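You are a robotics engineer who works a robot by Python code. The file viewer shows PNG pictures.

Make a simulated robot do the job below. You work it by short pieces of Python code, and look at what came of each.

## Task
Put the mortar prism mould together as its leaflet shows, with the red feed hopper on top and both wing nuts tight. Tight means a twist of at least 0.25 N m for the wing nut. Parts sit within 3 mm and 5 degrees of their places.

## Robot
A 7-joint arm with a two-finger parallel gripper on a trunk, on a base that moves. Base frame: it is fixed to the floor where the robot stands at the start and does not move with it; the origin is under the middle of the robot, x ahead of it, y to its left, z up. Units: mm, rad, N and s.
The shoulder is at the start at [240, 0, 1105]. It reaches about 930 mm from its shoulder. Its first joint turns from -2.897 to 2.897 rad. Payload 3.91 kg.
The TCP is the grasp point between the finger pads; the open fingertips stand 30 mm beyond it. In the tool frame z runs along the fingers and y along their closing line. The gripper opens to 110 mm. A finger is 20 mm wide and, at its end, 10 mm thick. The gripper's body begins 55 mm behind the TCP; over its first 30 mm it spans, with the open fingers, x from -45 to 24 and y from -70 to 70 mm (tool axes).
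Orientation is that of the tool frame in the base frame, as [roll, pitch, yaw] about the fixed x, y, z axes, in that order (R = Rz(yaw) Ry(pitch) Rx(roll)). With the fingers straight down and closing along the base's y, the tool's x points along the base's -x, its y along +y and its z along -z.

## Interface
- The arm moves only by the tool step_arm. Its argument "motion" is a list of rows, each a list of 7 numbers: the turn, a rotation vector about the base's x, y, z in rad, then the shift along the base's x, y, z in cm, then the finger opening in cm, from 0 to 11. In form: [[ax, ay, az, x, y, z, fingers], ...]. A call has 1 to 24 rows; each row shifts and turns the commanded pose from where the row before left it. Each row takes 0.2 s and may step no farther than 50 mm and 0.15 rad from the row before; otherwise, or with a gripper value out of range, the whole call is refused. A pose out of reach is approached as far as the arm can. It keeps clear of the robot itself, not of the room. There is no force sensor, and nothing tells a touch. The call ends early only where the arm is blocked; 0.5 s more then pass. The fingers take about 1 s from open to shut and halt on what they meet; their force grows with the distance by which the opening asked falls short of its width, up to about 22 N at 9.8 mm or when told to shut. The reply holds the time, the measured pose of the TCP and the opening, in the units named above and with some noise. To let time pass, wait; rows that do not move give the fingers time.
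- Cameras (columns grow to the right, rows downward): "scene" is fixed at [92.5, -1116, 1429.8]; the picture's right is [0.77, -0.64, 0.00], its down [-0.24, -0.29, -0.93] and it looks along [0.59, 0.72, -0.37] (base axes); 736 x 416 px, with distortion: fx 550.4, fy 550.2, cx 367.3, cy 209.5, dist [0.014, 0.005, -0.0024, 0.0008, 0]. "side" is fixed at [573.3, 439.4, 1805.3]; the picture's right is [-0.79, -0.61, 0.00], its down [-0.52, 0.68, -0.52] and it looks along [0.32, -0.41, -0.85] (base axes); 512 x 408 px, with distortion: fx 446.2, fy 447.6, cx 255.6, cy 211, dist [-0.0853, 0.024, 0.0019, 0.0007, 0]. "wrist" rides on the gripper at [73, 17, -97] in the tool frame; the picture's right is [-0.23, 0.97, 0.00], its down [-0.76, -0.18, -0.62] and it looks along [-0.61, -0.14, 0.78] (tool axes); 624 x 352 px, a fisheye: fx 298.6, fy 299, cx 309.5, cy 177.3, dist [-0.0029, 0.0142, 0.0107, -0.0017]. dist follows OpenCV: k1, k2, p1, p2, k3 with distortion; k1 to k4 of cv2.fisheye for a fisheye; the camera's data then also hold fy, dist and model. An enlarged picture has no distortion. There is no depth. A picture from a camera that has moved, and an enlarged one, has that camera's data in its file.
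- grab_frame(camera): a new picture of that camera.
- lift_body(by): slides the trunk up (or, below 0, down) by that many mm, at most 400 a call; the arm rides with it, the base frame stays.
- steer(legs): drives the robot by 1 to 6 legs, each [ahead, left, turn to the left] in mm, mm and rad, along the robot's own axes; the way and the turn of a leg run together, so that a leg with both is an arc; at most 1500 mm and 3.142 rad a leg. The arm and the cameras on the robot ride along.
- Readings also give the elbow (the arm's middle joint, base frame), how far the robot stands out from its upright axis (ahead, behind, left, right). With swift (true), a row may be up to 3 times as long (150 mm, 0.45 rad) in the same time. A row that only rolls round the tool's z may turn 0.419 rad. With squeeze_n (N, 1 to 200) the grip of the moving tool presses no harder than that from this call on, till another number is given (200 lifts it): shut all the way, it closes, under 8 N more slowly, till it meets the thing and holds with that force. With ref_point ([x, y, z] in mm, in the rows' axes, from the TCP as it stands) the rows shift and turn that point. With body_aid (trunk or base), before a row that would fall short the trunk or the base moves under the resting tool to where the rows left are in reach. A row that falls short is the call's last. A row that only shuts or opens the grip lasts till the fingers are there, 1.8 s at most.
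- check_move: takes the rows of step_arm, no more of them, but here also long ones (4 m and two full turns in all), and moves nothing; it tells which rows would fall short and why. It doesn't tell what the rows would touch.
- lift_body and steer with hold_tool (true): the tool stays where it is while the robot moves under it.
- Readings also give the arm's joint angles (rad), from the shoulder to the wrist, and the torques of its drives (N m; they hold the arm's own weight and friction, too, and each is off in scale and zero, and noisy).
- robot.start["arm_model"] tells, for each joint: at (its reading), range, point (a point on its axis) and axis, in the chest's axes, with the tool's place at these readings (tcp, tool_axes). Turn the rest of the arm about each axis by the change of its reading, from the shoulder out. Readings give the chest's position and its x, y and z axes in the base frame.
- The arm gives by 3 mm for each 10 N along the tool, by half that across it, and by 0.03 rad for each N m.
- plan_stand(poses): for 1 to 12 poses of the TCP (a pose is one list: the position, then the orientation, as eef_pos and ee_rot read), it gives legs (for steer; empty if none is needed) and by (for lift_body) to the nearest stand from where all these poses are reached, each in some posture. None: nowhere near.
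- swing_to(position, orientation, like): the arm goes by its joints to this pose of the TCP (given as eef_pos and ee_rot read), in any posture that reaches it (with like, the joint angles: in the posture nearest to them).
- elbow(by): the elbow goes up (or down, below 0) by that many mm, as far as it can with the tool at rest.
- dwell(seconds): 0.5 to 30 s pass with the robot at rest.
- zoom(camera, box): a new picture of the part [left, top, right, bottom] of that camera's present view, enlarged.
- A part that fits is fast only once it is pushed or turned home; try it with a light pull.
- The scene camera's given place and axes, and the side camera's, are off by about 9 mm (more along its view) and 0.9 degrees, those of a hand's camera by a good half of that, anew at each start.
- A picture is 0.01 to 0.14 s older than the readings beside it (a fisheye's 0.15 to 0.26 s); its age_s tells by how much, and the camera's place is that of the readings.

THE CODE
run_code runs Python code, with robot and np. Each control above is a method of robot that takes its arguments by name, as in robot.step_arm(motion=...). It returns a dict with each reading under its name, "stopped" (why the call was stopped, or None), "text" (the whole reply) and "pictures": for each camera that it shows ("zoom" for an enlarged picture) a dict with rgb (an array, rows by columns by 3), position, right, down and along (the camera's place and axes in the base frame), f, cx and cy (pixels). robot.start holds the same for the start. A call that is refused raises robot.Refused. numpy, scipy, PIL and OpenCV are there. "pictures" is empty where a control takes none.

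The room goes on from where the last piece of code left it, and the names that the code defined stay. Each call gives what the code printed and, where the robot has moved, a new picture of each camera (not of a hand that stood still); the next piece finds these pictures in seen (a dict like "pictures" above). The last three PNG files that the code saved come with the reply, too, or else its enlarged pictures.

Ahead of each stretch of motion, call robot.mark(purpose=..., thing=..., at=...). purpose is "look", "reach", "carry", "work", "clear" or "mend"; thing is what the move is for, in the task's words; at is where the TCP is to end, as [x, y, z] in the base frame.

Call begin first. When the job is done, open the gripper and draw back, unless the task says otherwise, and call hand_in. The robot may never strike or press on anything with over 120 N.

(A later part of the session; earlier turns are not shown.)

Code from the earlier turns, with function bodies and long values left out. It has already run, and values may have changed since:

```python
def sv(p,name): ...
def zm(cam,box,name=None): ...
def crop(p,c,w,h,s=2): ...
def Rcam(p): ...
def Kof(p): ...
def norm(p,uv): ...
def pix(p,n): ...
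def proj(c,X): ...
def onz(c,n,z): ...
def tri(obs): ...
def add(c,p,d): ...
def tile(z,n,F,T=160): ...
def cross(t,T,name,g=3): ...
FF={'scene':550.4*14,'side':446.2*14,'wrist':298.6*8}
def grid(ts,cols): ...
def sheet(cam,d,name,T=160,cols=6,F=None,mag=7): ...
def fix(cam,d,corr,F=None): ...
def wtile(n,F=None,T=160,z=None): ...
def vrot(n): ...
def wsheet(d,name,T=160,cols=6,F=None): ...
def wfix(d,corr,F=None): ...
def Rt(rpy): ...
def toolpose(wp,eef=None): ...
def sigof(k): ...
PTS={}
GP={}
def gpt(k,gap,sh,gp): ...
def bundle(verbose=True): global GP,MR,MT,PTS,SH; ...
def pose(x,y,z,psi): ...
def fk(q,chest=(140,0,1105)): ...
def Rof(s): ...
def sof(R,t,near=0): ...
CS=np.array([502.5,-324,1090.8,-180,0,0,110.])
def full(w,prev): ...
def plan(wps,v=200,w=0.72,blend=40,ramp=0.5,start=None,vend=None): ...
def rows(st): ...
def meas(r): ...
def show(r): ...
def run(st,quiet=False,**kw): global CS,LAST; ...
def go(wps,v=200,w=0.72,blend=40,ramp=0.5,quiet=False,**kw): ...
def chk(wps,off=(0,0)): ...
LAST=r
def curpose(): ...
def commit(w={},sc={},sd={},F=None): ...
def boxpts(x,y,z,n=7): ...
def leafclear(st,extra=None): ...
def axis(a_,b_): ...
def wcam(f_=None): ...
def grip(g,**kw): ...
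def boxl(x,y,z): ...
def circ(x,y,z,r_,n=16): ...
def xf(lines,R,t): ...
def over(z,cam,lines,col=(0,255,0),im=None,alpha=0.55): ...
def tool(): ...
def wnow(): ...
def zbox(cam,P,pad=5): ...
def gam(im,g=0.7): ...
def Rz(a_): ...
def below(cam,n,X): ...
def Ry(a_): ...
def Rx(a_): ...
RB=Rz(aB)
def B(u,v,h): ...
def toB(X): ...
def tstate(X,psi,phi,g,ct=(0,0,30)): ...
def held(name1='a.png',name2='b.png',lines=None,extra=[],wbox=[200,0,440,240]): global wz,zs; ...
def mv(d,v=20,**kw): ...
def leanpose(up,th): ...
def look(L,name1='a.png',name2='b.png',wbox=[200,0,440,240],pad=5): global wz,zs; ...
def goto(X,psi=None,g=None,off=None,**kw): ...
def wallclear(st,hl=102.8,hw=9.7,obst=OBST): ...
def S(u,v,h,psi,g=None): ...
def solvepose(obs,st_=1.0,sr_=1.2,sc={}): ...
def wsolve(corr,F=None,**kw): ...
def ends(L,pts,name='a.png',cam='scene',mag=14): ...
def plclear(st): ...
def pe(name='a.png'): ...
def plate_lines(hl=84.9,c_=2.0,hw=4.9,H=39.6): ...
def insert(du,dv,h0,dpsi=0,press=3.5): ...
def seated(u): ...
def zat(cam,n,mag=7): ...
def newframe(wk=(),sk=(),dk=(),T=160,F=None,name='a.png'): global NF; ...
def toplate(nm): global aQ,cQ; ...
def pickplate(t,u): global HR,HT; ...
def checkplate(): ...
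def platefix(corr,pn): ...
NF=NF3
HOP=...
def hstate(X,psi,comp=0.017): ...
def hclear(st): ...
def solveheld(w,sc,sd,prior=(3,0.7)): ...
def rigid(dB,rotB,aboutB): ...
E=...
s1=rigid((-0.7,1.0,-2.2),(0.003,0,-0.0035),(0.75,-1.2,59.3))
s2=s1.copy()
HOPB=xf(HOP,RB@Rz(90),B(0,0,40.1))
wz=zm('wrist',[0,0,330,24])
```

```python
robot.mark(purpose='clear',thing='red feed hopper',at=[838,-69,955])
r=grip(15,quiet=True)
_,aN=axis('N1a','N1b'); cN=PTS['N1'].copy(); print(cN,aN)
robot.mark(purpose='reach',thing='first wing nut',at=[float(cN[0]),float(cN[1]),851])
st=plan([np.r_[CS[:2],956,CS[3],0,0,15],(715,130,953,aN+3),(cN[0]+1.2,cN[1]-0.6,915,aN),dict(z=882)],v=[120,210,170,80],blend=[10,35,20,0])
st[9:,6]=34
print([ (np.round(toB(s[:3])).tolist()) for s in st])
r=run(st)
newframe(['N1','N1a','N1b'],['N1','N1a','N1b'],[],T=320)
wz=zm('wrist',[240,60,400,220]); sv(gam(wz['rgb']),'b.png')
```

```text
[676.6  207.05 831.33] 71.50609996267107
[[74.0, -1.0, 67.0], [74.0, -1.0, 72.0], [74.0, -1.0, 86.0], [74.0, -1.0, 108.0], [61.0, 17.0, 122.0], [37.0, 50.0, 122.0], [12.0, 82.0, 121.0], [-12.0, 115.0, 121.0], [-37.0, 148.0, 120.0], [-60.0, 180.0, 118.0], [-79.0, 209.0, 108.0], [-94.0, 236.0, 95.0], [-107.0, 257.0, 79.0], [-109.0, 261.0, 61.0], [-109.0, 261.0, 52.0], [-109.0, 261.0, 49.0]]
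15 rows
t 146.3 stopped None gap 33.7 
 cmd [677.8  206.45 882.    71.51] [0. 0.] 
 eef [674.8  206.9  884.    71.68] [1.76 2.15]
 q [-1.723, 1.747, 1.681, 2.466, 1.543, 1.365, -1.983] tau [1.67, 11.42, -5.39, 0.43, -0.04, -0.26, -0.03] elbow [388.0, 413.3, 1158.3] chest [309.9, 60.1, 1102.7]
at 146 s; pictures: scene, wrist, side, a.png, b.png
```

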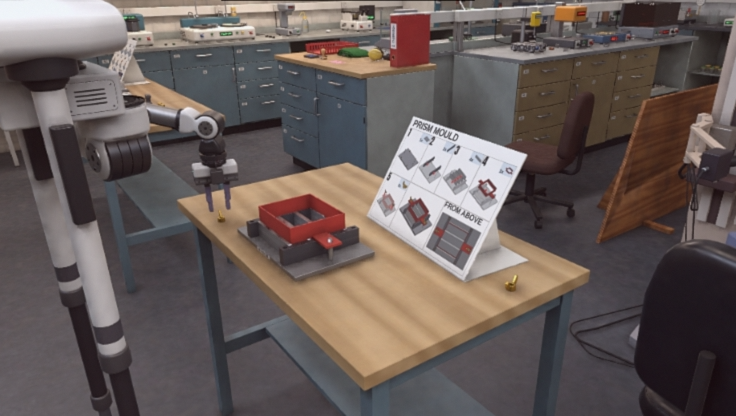

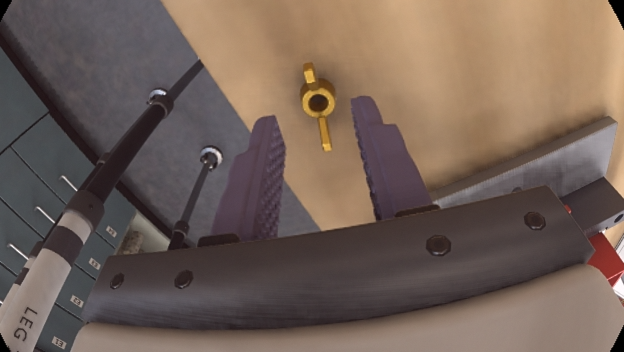

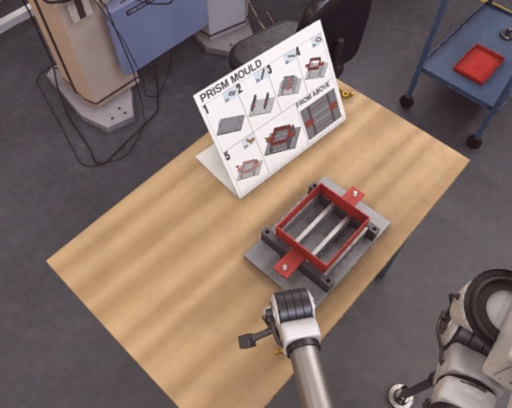

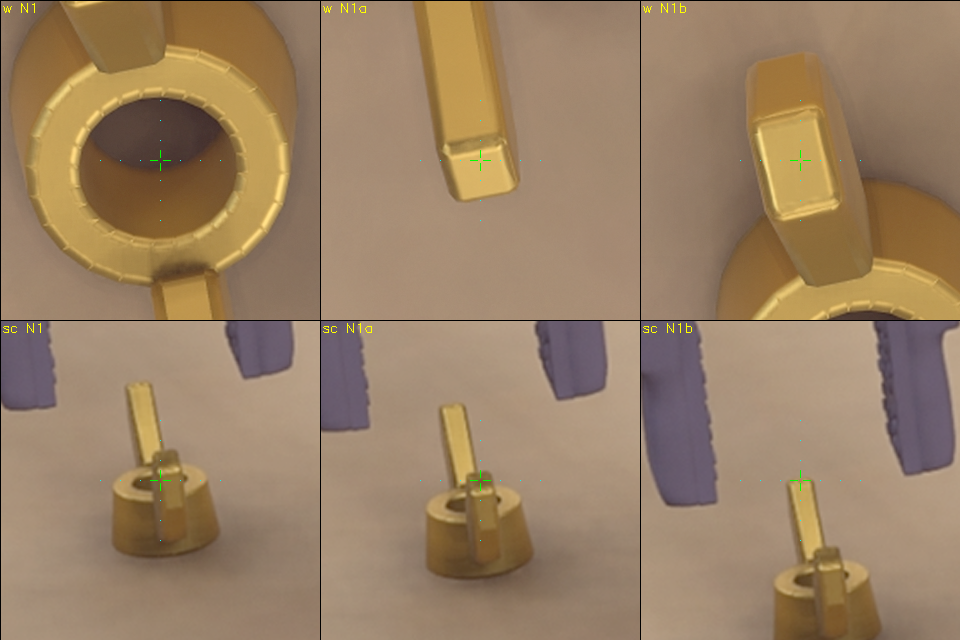

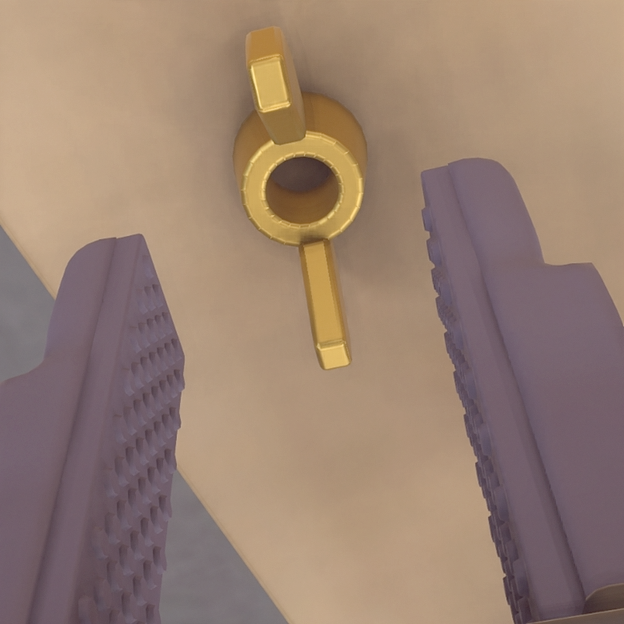

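```python
n0=NF['scene']['N1']; g_=LAST['finger_gap']
R,t=wsolve(dict(N1=(-2,6),N1a=(1,12),N1b=(-3,3)),sc=[('scene',n0+np.array([-105,-74])/FF['scene'],gpt('fRb',g_,SH,GP)),('scene',n0+np.array([85,-102])/FF['scene'],gpt('fLb',g_,SH,GP))])
print(t,t-CS[:3],sof(R,t,70))
s=CS.copy(); s[:3]+=np.r_[cN[:2],851.0]-t; s[3]+=aN-sof(R,t,70)[3]; s[6]=28
st=plan([s],v=50); st[1:,6]=28
r=run(st)
newframe(['N1','N1a','N1b'],['fRb','fLb'],[],T=320)
```

```text
pose corr [ 0.26  0.13  0.11  0.48  0.24 -0.13] cost 11.9
[675.28 207.14 883.87] [-2.52  0.69  1.87] [675.28 207.14 883.87  71.68   0.     0.  ]
6 rows
t 147.8 stopped None gap 27.9 
 cmd [679.12 206.36 849.13  71.33] [0. 0.] 
 eef [677.3  206.1  852.    71.28] [-0.11  2.78]
 q [-1.698, 1.688, 1.787, 2.452, 1.662, 1.344, -1.993] tau [1.42, 11.5, -5.12, 1.91, 0.04, -0.38, -0.05] elbow [398.3, 417.5, 1142.5] chest [309.4, 59.9, 1106.4]
at 148 s; pictures: scene, wrist, side, a.png
```

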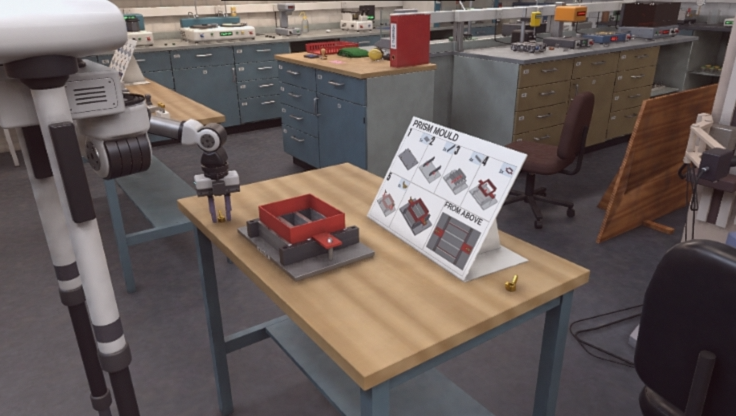

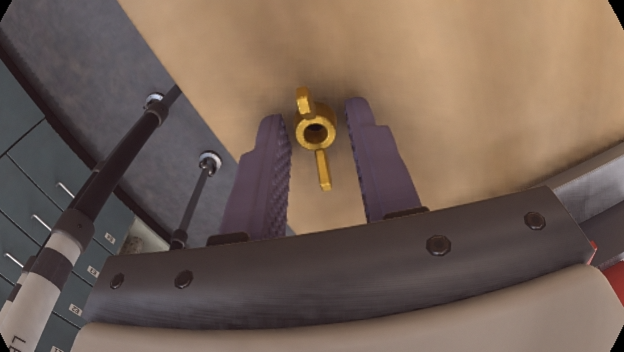

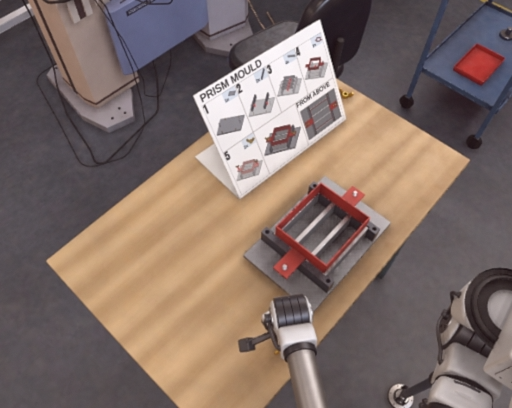

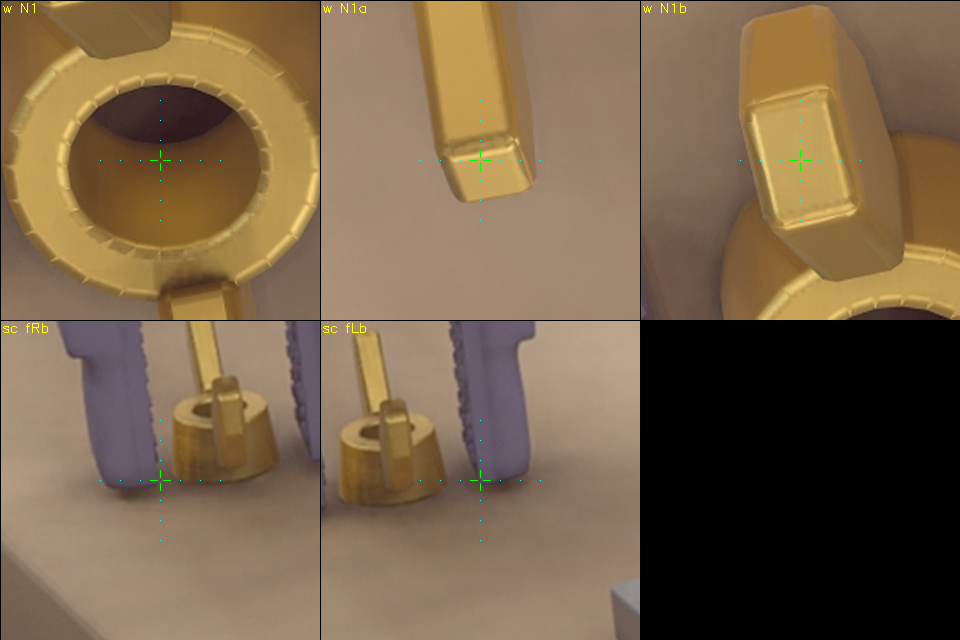

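```python
g_=LAST['finger_gap']
R,t=wsolve(dict(N1=(6,6),N1a=(8,10),N1b=(2,-5)),sc=[('scene',NF['scene']['fRb']+np.array([-2,6])/FF['scene'],gpt('fRb',g_,SH,GP)),('scene',NF['scene']['fLb']+np.array([-3,3])/FF['scene'],gpt('fLb',g_,SH,GP))])
print(t,'nut top centre in tool',(cN-t)@R)
dx=((cN-t)@R)[0]
if abs(dx)>0.6: r=mv(R[:,0]*dx*0.9,v=8,ramp=0.2)
r=grip(0)
NUT=circ(0,0,12,9.05,24)+circ(0,0,12,5.35,24)+circ(0,0,0,10.6,24)+boxl((18.4,23),(-2.1,2.1),(24.8,24.8))+boxl((-23,-18.4),(-2.1,2.1),(24.8,24.8))
HR=Rt([np.pi,0,0]).T; HT=np.array([0,0,t[2]-819.3])
R,t=tool(); wz=zm('wrist',[260,80,370,200]); sv(over(wz,wnow(),xf(NUT,R@HR,t+R@HT),im=gam(wz['rgb'])),'a.png'); print(HT)
```

```text
pose corr [ 0.31 -0.09 -0.16 -0.44 -0.11 -0.87] cost 5.3
[676.86 205.99 851.13] nut top centre in tool [ 0.93 -0.53 19.8 ]
2 rows
t 148.3 stopped None gap 27.9 
 cmd [679.39 207.16 849.13  71.33] [0. 0.] 
 eef [678.3  207.6  851.6   71.28] [0.83 2.46]
 q [-1.698, 1.688, 1.787, 2.45, 1.662, 1.344, -1.991] tau [1.59, 11.53, -5.46, 1.35, -0.11, -0.33, 0.03] elbow [398.3, 417.5, 1142.5] chest [309.4, 59.8, 1106.4]
1 rows
t 149.1 stopped None gap 19.3 
 cmd [679.39 207.16 849.13  71.33] [0. 0.] 
 eef [678.1  207.8  851.5   71.28] [0.83 2.46]
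 q [-1.7, 1.688, 1.787, 2.45, 1.662, 1.344, -1.991] tau [1.52, 11.55, -5.53, 1.36, 0.0, -0.29, -0.02] elbow [398.3, 417.5, 1142.5] chest [309.4, 59.8, 1106.4]
[ 0.    0.   31.83]
at 149 s; pictures: scene, wrist, side, a.png
```

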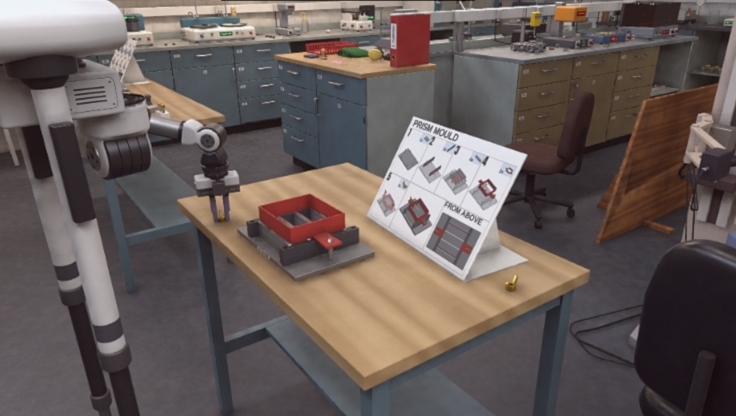

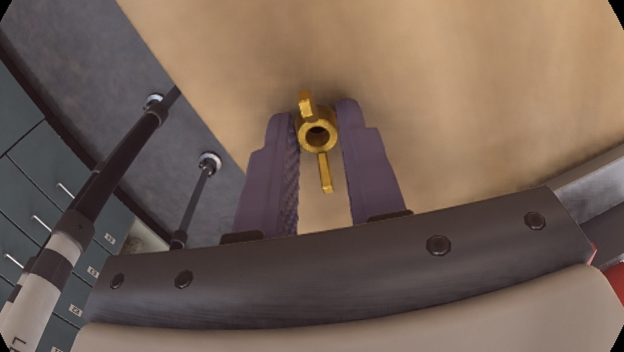

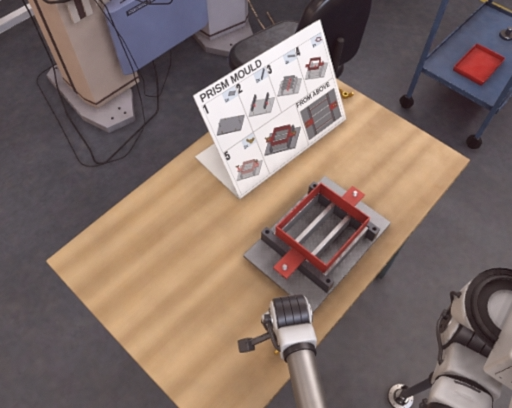

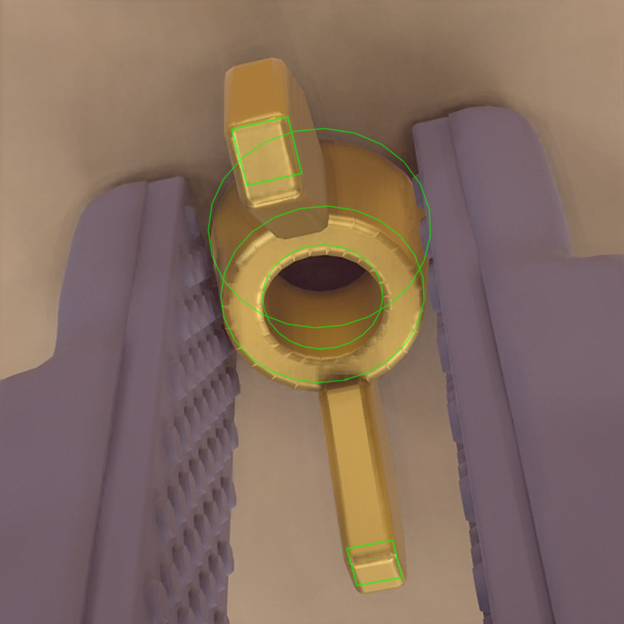

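```python
HT=np.array([-0.6,0,31.6])
S2=PTS['S2'].copy(); S1=PTS['S1'].copy()
robot.mark(purpose='carry',thing='first wing nut',at=[float(S2[0]),float(S2[1]),920])
st=plan([dict(z=900),(S2[0]+1,S2[1]+8,933,98),(S2[0]+1.5,S2[1]-0.3,923,98)],v=[110,150,40],blend=[30,8,0])
print(robot.check_move(motion=rows(st))['text'])
r=run(st); print(r['text'])
TP={'nt':HT+[0,0,-12],'wa':HT+[20.7,0,-24.8],'wb':HT+[-20.7,0,-24.8]}
def nutlook(Sx,nm='a.png'):
    R,t=tool(); L=xf(NUT,R@HR,t+R@HT)+circ(*Sx,4,24)
    wz=zm('wrist',[260,70,370,200]); a_=over(wz,wnow(),L,im=gam(wz['rgb']))
    z1=zat('scene',proj('scene',Sx+[0,0,8]),16); z2=zat('side',proj('side',Sx+[0,0,8]),12)
    b_=over(z1,'scene',L,im=gam(z1['rgb']))[:312,168:568]; c_=over(z2,'side',L,im=gam(z2['rgb']))[49:361,56:456]
    sv(np.hstack([a_,np.vstack([b_,c_])]),nm)
nutlook(S2)
```

```text
every row is in reach
12 rows
t 151.8 stopped None gap 19.3 
 cmd [777.97  71.55 923.    98.  ] [0. 0.] 
 eef [774.8   70.9  924.4   97.92] [ 0.08 -0.59]
 q [-1.173, 1.812, 1.613, 2.274, 1.414, 1.384, -2.791] tau [1.51, 12.21, -6.25, -0.57, 0.04, -0.34, -0.02] elbow [577.6, 369.4, 1189.8] chest [309.3, 59.9, 1106.4]
t: 151.8
eef_pos: [774.8, 70.9, 924.4]
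ee_rot: [3.141, 0.0, 1.709]
finger_gap: 19.3
joint angles: [-1.173, 1.812, 1.613, 2.274, 1.414, 1.384, -2.791]
joint torques: [1.51, 12.21, -6.25, -0.57, 0.04, -0.34, -0.02]
elbow: [577.6, 369.4, 1189.8]
joints allow a turn about the tool's z of: [5.76, -0.175]
trunk travel left (down, up): [-620.0, 63.0]
robot x, y, heading: [167.5, 56.0, 0.002]
stands out: [665.0, 340.0, 381.0, 340.0]
chest position: [309.3, 59.9, 1106.4]
chest axes: [[1.0, 0.0001, 0.0], [-0.0001, 1.0, 0.0], [0.0, 0.0, 1.0]]
at 152 s; pictures: scene, wrist, side, a.png
```

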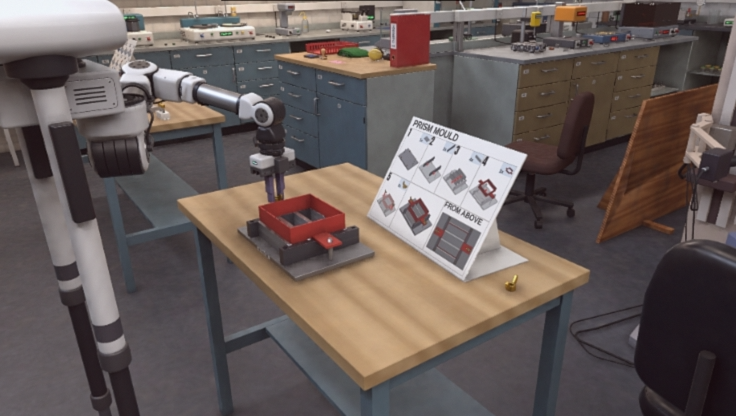

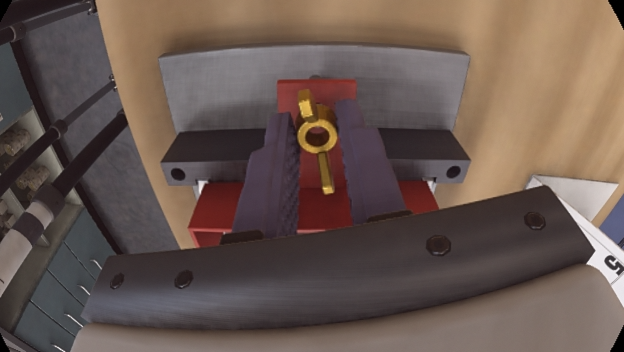

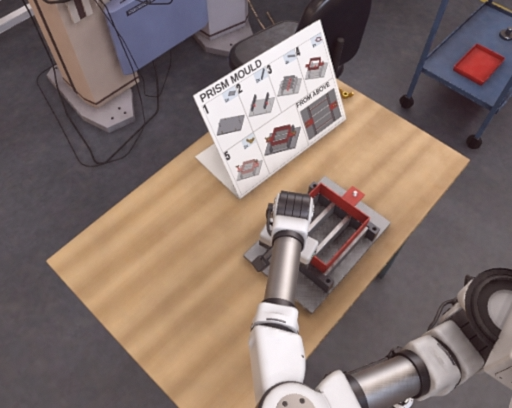

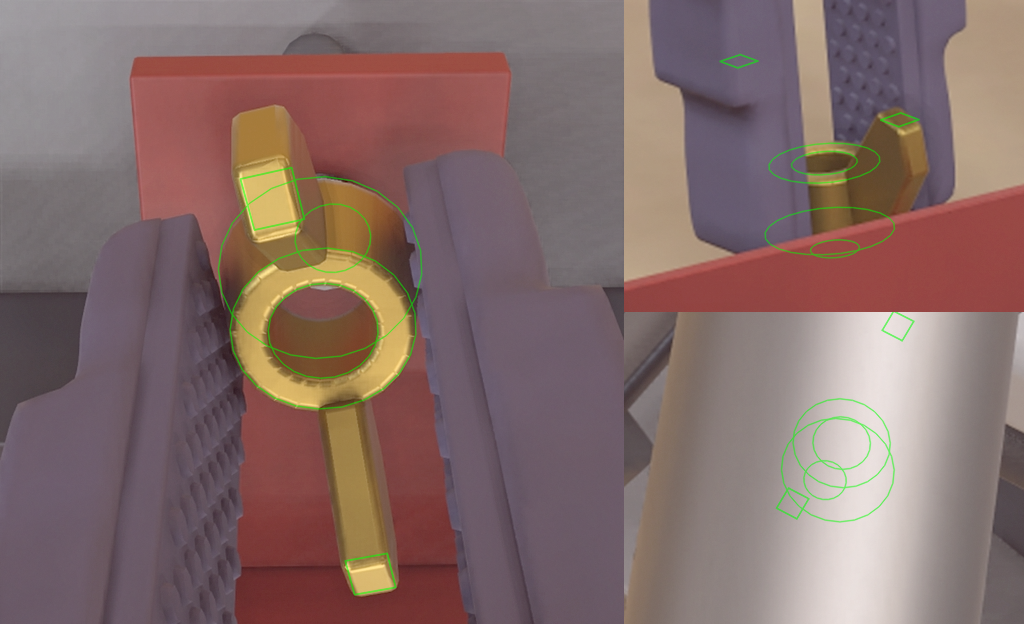

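```python
PTS['wL'][2]+=0.2;PTS['wLf'][2]+=0.2;PTS['wR'][2]+=0.2;PTS['wRf'][2]+=0.2
PTS['S2foot']=S2-[0,0,55.3]
newframe(['wL','wLf','B','C','S2foot','S2'],['nt','wb'],[],T=320)
```

```text
at 152 s; pictures: a.png
```

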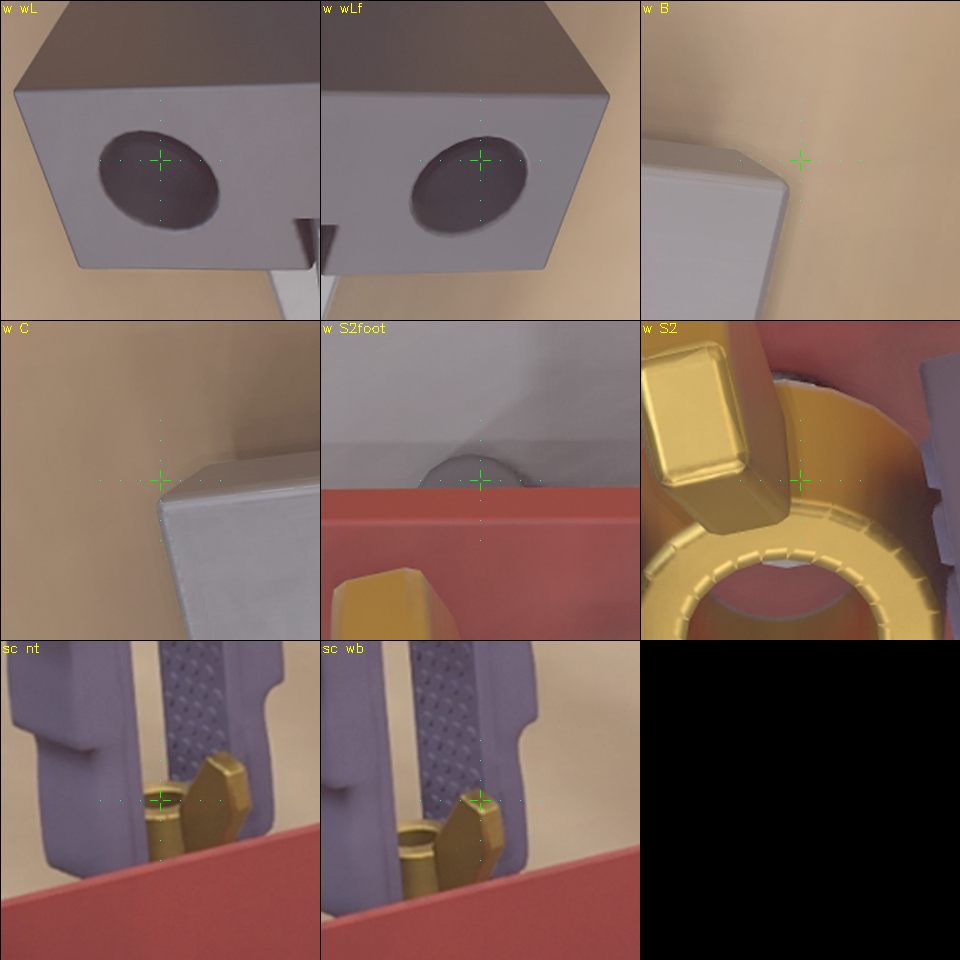

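```python
R,t=wsolve(dict(wL=(-1,20),wLf=(-10,27),B=(-12,28),C=(1,25),S2=(-13,31)),sc=[('scene',NF['scene']['nt']+np.array([3,1])/FF['scene'],TP['nt'])])
nb=t+R@HT; print(nb,nb-S2,t-CS[:3])
```

```text
pose corr [ 1.21  1.17  0.68  0.97  1.96 -0.53] cost 12.3
[775.83  72.3  892.27] [-0.63  0.46  3.54] [-2.2   1.31  0.87]
at 152 s; pictures: none, as the robot has not moved
```

```python
s1=CS.copy(); s1[:3]+=[0.6,-0.45,-2.3]; s2=s1.copy(); s2[2]-=4.5
r=go([s1,s2],v=[6,8],blend=0.8,ramp=0.2)
newframe(['wL','wLf','S2'],['nt','wb'],[],T=320,name='b.png'); nutlook(S2)
```

```text
6 rows
t 153.4 stopped None gap 19.3 
 cmd [778.57  71.1  916.2   98.  ] [0. 0.] 
 eef [776.7   72.6  918.1   97.92] [ 1.07 -0.45]
 q [-1.166, 1.805, 1.628, 2.272, 1.428, 1.379, -2.793] tau [1.95, 11.99, -6.26, -0.45, -0.1, -0.49, 0.05] elbow [578.5, 369.9, 1192.0] chest [309.3, 59.9, 1106.4]
at 153 s; pictures: scene, wrist, side, b.png, a.png
```

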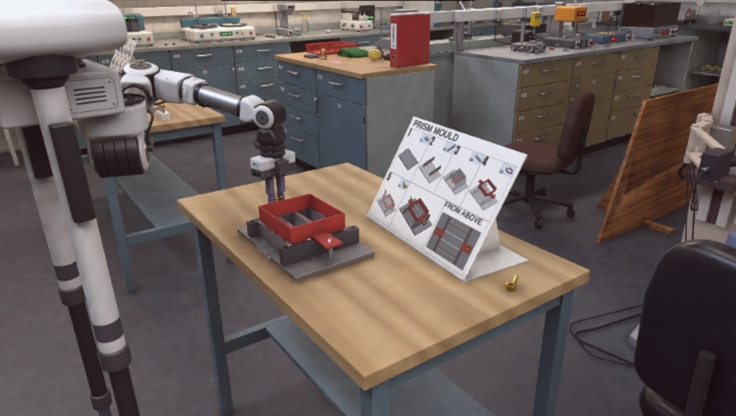

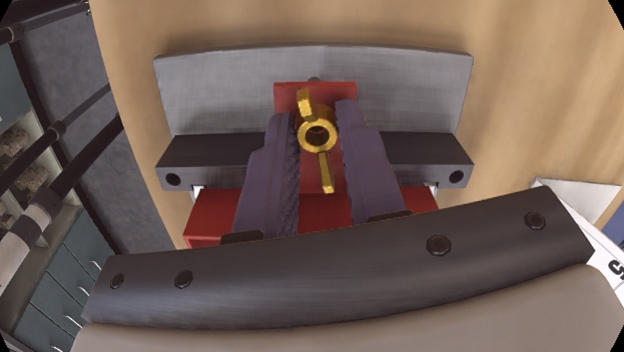

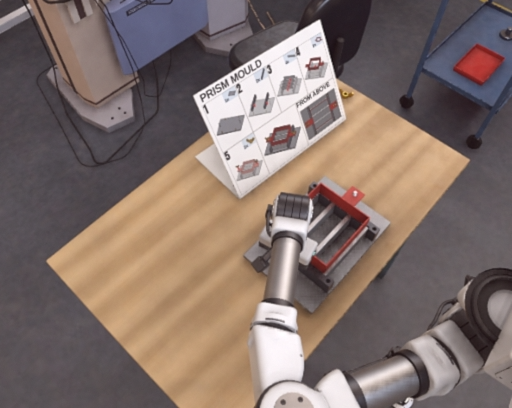

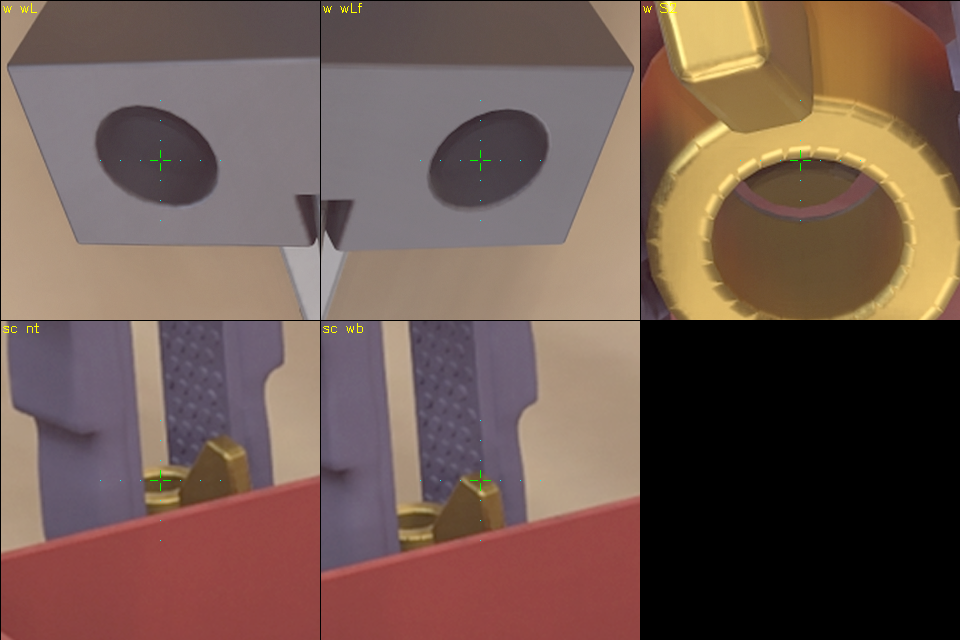

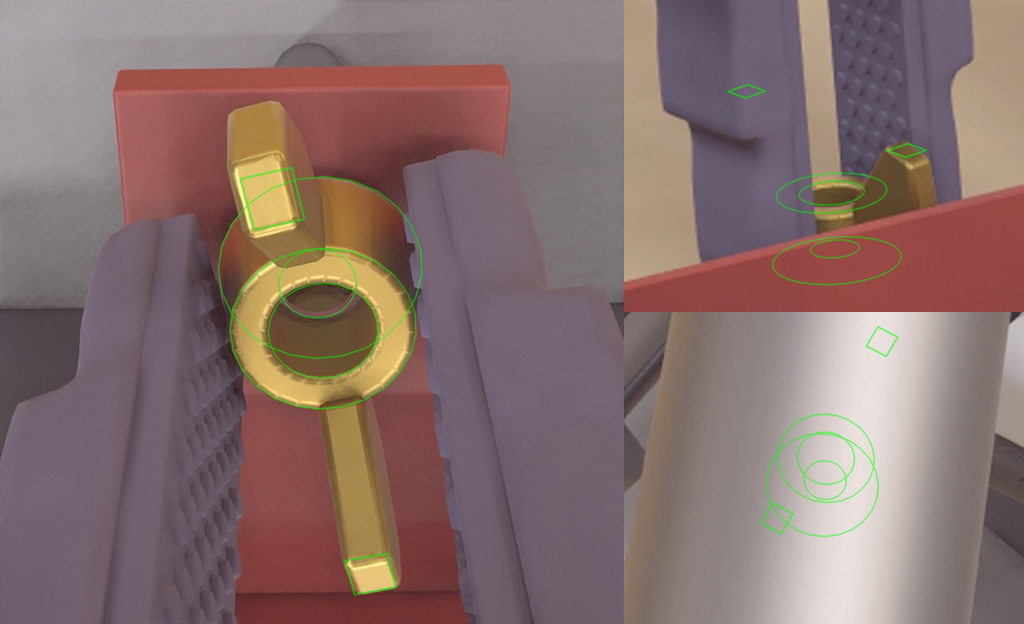

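```python
R,t=wsolve(dict(wL=(-3,-4),wLf=(8,0)),sc=[('scene',NF['scene']['nt']+np.array([3,1])/FF['scene'],TP['nt'])]); print(t+R@HT-S2)
def brief(r): 
    m=meas(r); print('t',r['t'],r['stopped'],'gap',r['finger_gap'],'cmd',CS[:4],'eef-cmd',m[:4]-CS[:4],'q7',r['joint angles'][6],'tau',r['joint torques'])
def turn(deg,dz=0,ecc=(0,0),per=0.145,**kw):
    """clockwise by deg about the nut's axis (ecc in the tool frame)"""
    n=int(np.ceil(abs(np.deg2rad(deg))/per-1e-9)); e=np.r_[ecc,0]; c_=CS[:3]+Rof(CS)@e; st=[CS.copy()]
    for i in range(1,n+1):
        s=CS.copy(); s[3]-=deg*i/n; s[:3]=c_-Rof(s)@e+[0,0,dz*i/n]; st.append(s)
    r=run(np.array(st),quiet=True,**kw); brief(r); return r
robot.mark(purpose='work',thing='first wing nut',at=[float(S2[0]),float(S2[1]),916])
r=turn(60,dz=-2.0,ecc=(-0.6,0))
nutlook(S2)
```

```text
pose corr [ 0.25  0.69  0.04 -0.09 -0.59 -0.36] cost 2.6
[ 0.22 -0.39 -2.59]
t 155.3 None gap 19.2 cmd [779.12  70.87 914.2   38.  ] eef-cmd [-1.92  1.63  3.6  -0.01] q7 -1.751 tau [2.34, 11.13, -5.62, -0.08, 0.28, -0.9, -0.02]
at 155 s; pictures: scene, wrist, side, a.png
```

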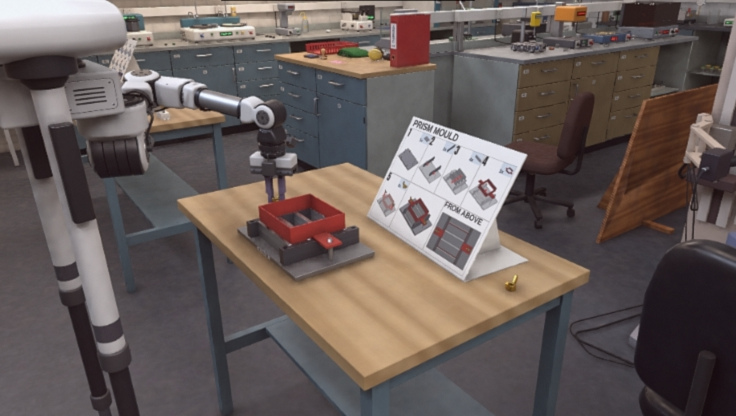

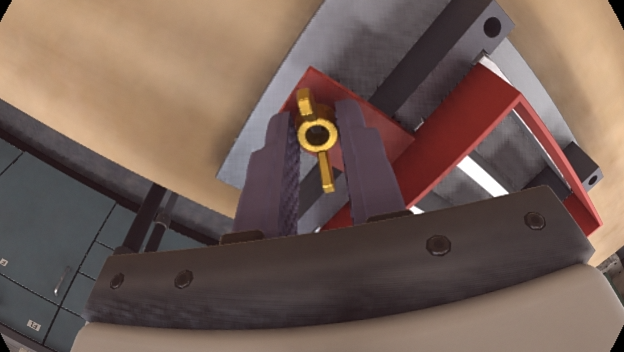

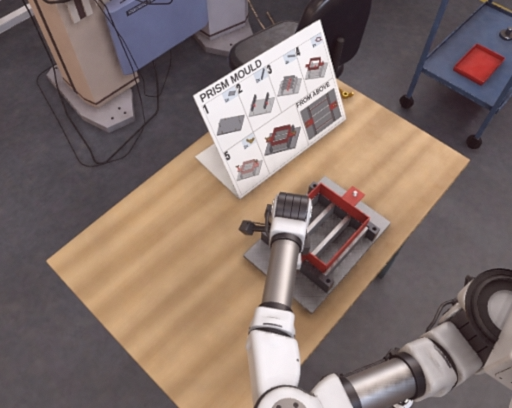

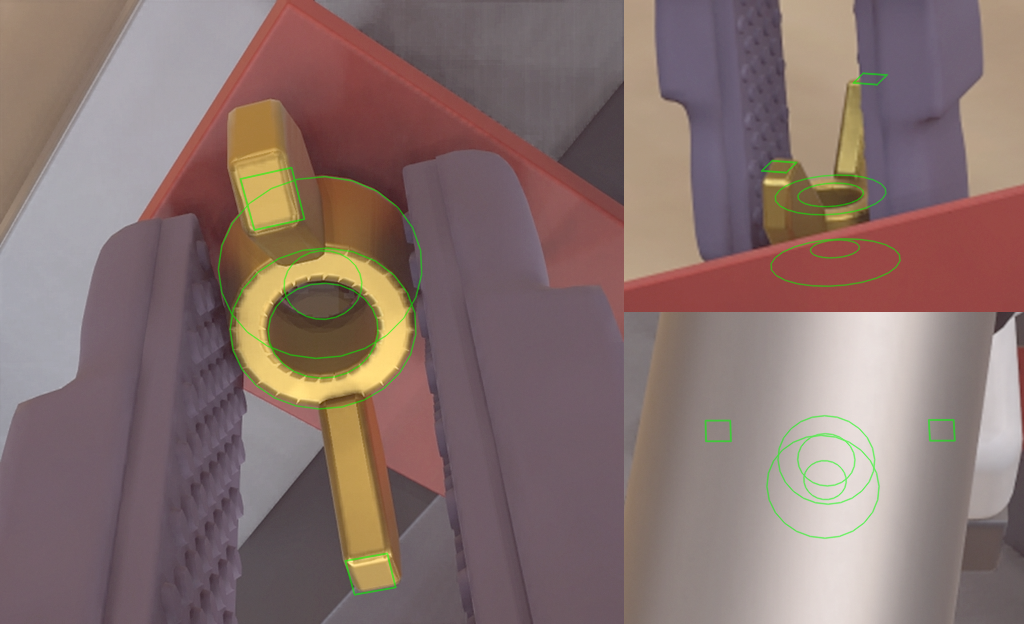

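```python
try:
    r=turn(262,dz=-0.8,ecc=(-0.6,0),per=0.3)
except robot.Refused as e:
    print('refused:',e)
    r=turn(262,per=0.3)
print(r['text'])
nutlook(S2)
newframe(['wL','wLf'],['nt','wa','wb'],[],T=320,name='b.png')
```

```text
t 158.8 None gap 19.2 cmd [ 778.22   70.92  913.4  -224.  ] eef-cmd [-2.42  1.78  3.6  -0.32] q7 2.808 tau [1.36, 11.97, -5.51, 0.96, -0.03, -0.24, 0.08]
t: 158.8
eef_pos: [775.8, 72.7, 917.0]
ee_rot: [3.136, -0.001, 2.368]
finger_gap: 19.2
joint angles: [-1.169, 1.604, 1.532, 2.274, 1.525, 1.58, 2.808]
joint torques: [1.36, 11.97, -5.51, 0.96, -0.03, -0.24, 0.08]
elbow: [582.5, 374.8, 1116.8]
joints allow a turn about the tool's z of: [0.175, -5.934]
trunk travel left (down, up): [-620.0, 63.0]
robot x, y, heading: [167.5, 56.0, 0.002]
stands out: [663.0, 340.0, 381.0, 340.0]
chest position: [308.7, 60.5, 1104.7]
chest axes: [[1.0, 0.0, 0.0002], [0.0, 1.0, 0.0], [-0.0002, 0.0, 1.0]]
at 159 s; pictures: scene, wrist, side, a.png, b.png
```

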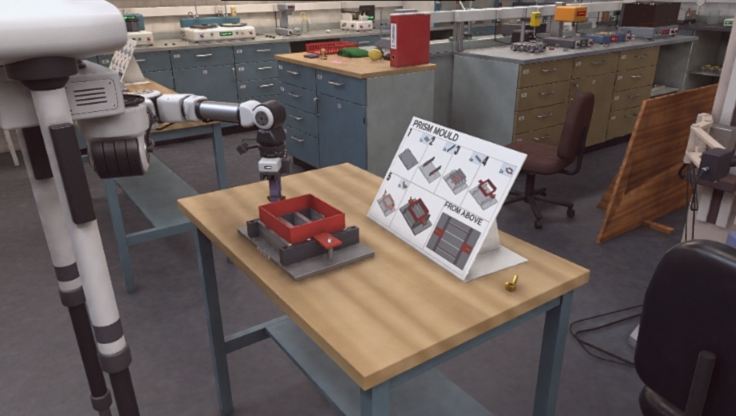

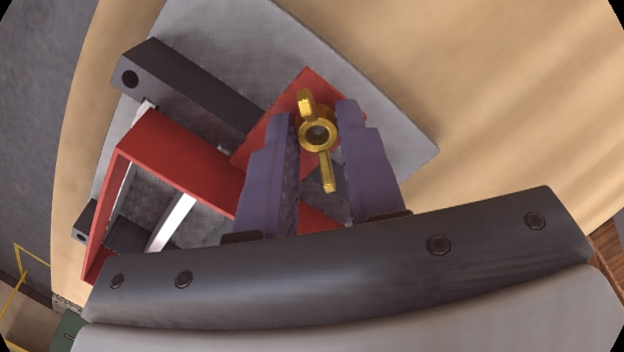

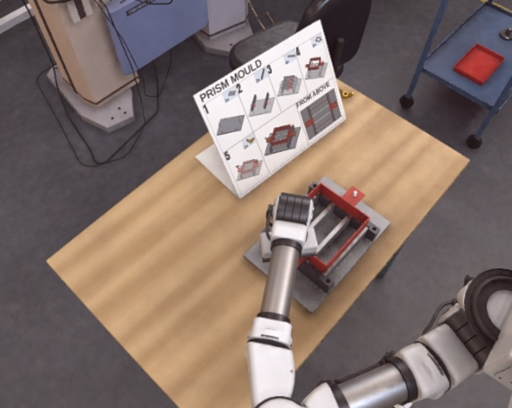

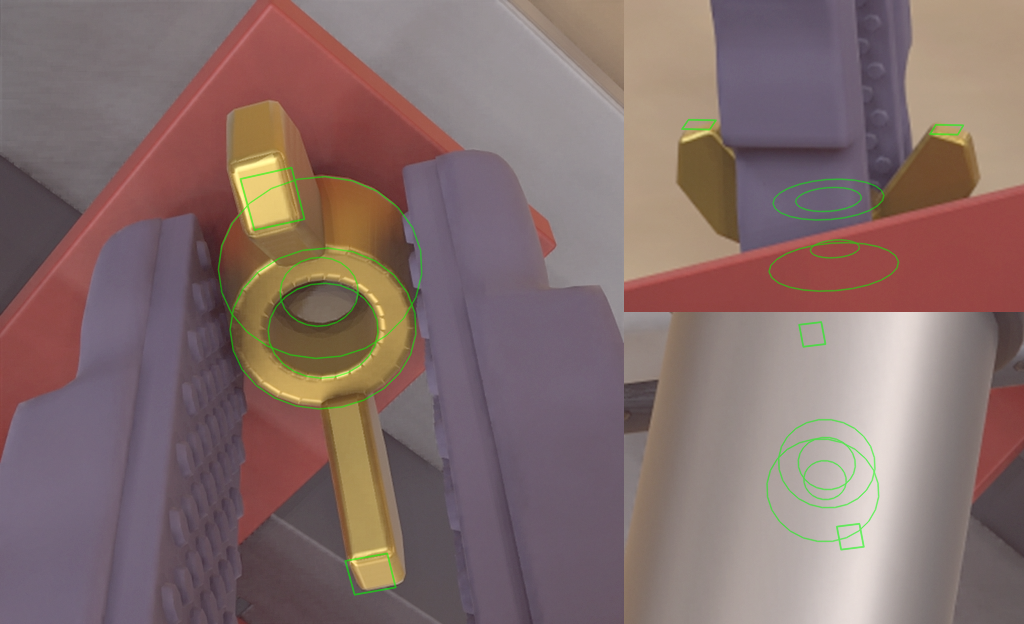

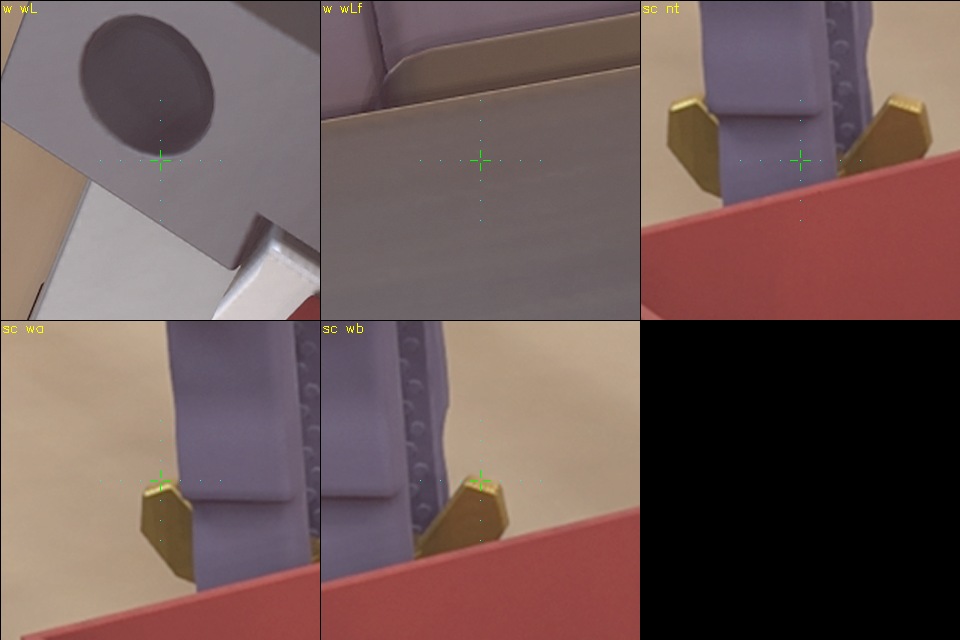

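```python
sv(grid([cross(tile(zat('scene',proj('scene',PTS[k])),proj('scene',PTS[k]),FF['scene']),160,k) for k in('S1','A','C','D','wR','wRf')]+[cross(tile(zat('side',proj('side',PTS[k])),proj('side',PTS[k]),FF['side']),160,k) for k in('S1','A','C','D','wR','wL')],6),'a.png')
print(robot.grab_frame(camera='wrist')['pictures']['wrist']['age_s'])
```

```text
0.179
at 159 s; pictures: a.png
```

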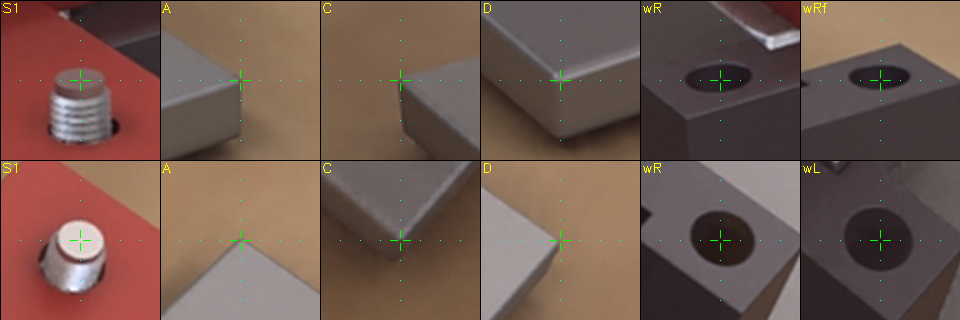

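```python
def seq(states,**kw):
    r=run(np.array([CS.copy()]+states),quiet=True,**kw); return r
def ramped(total,per):
    """cumulative fractions with a soft start and stop"""
    n=max(1,int(np.ceil(abs(total)/per+1.0))); w=np.ones(n)
    if n>2: w[0]=w[-1]=0.5
    return np.cumsum(w)/w.sum()
def windback(psi_to,xy,z,gap=54):
    a_=CS.copy(); a_[6]=gap; sts=[a_]; b_=a_.copy(); b_[:2]=xy; b_[2]=z; b_[3]=psi_to
    for f_ in ramped(np.deg2rad(psi_to-a_[3]),0.40): sts.append(a_+(b_-a_)*f_)
    r=seq(sts); brief(r); return r
def stroke(deg,per=0.33,pitch=1.5,close=True,**kw):
    sts=[]; a_=CS.copy()
    if close: a_[6]=0; sts.append(a_)
    b_=a_.copy(); b_[3]-=deg; b_[2]-=pitch*deg/360
    for f_ in ramped(np.deg2rad(deg),per): sts.append(a_+(b_-a_)*f_)
    r=seq(sts,**kw); brief(r); return r
XY=np.array([778.6,70.6])
r=stroke(6,close=False)
r=windback(104,XY,916.3)
def nutmeas(Sx,thw,hb,nm='a.png'):
    """overlay of the nut at wing yaw thw with its base hb above the base plate"""
    L=xf(NUT,Rz(thw),np.r_[Sx[:2],833.3+hb])+circ(*Sx,4,24)
    wz=zm('wrist',[260,70,370,200]); a_=over(wz,wnow(),L,im=gam(wz['rgb']))
    z1=zat('scene',proj('scene',Sx+[0,0,6]),16); z2=zat('side',proj('side',Sx+[0,0,6]),12)
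    b_=over(z1,'scene',L,im=gam(z1['rgb']))[52:364,168:568]; c_=over(z2,'side',L,im=gam(z2['rgb']))[49:361,56:456]
    sv(np.hstack([a_,np.vstack([b_,c_])]),nm)
THW=-228.5
nutmeas(S2,THW,51.5)
```

```text
t 159.6 None gap 19.2 cmd [ 778.22   70.92  913.38 -230.  ] eef-cmd [-2.42  1.88  3.52 -0.4 ] q7 2.916 tau [1.29, 11.73, -5.52, 0.86, -0.02, -0.25, 0.04]
t 164.1 None gap 54.2 cmd [778.6  70.6 916.3 104. ] eef-cmd [-2.1   1.4   3.3   0.11] q7 -2.897 tau [1.65, 12.86, -6.51, -0.2, -0.13, -0.21, -0.02]
at 164 s; pictures: scene, wrist, side, a.png
```

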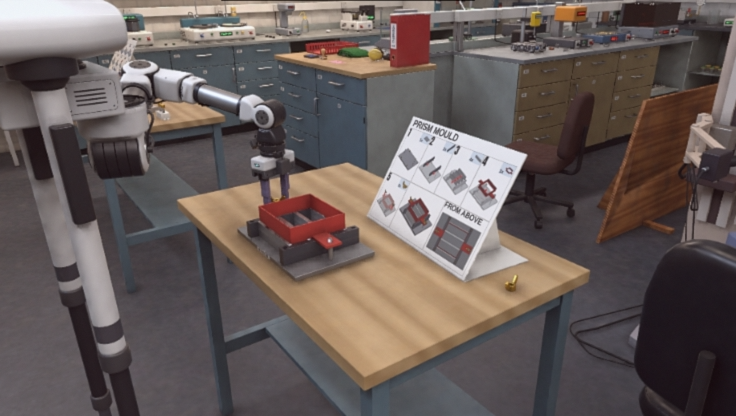

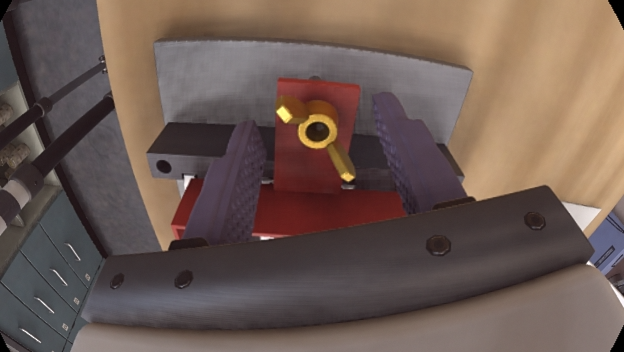

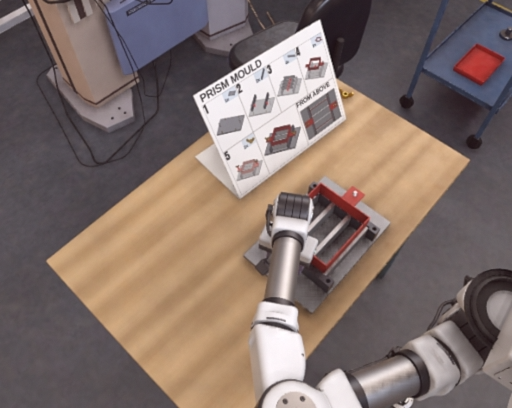

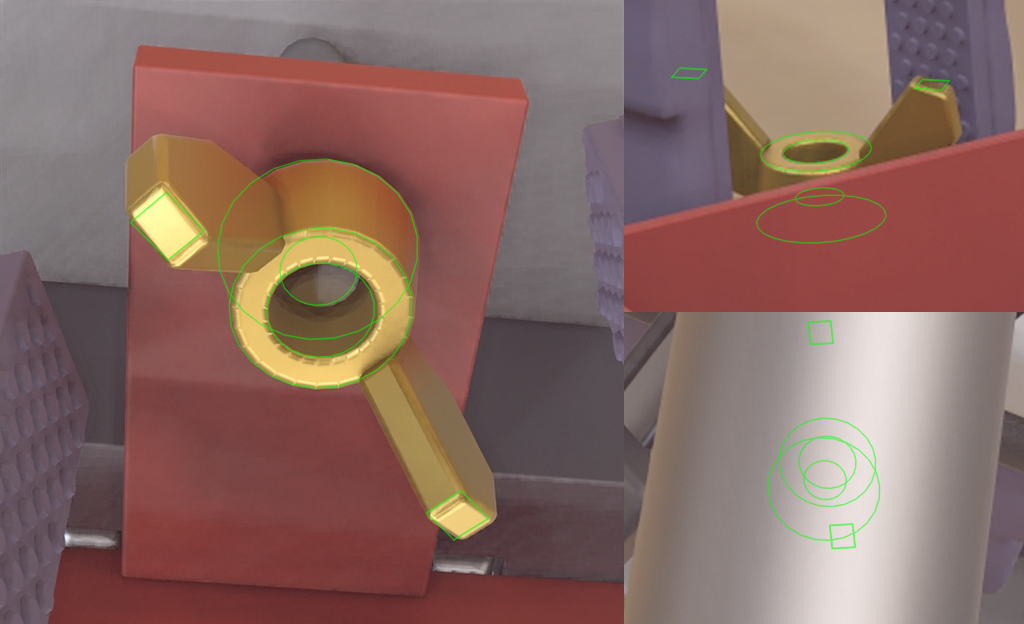

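```python
r=stroke(334); THW-=334
print('delta now',(THW-CS[3]+90)%180-90)
r=windback(CS[3]+232,XY,CS[2]-0.8)
print('delta',(THW-CS[3]+90)%180-90)
nutmeas(S2,THW,50.1)
```

```text
t 169.3 None gap 18.3 cmd [ 778.6    70.6   914.91 -230.  ] eef-cmd [-1.    1.6   3.39 -0.34] q7 2.916 tau [1.2, 12.03, -5.5, 0.81, 0.06, -0.13, 0.06]
delta now 27.5
t 173.0 None gap 54.3 cmd [778.6   70.6  914.11   2.  ] eef-cmd [-2.8   1.9   2.49  0.01] q7 -1.126 tau [1.09, 12.85, -6.66, 0.47, -0.06, -0.36, 0.05]
delta -24.5
at 173 s; pictures: scene, wrist, side, a.png
```

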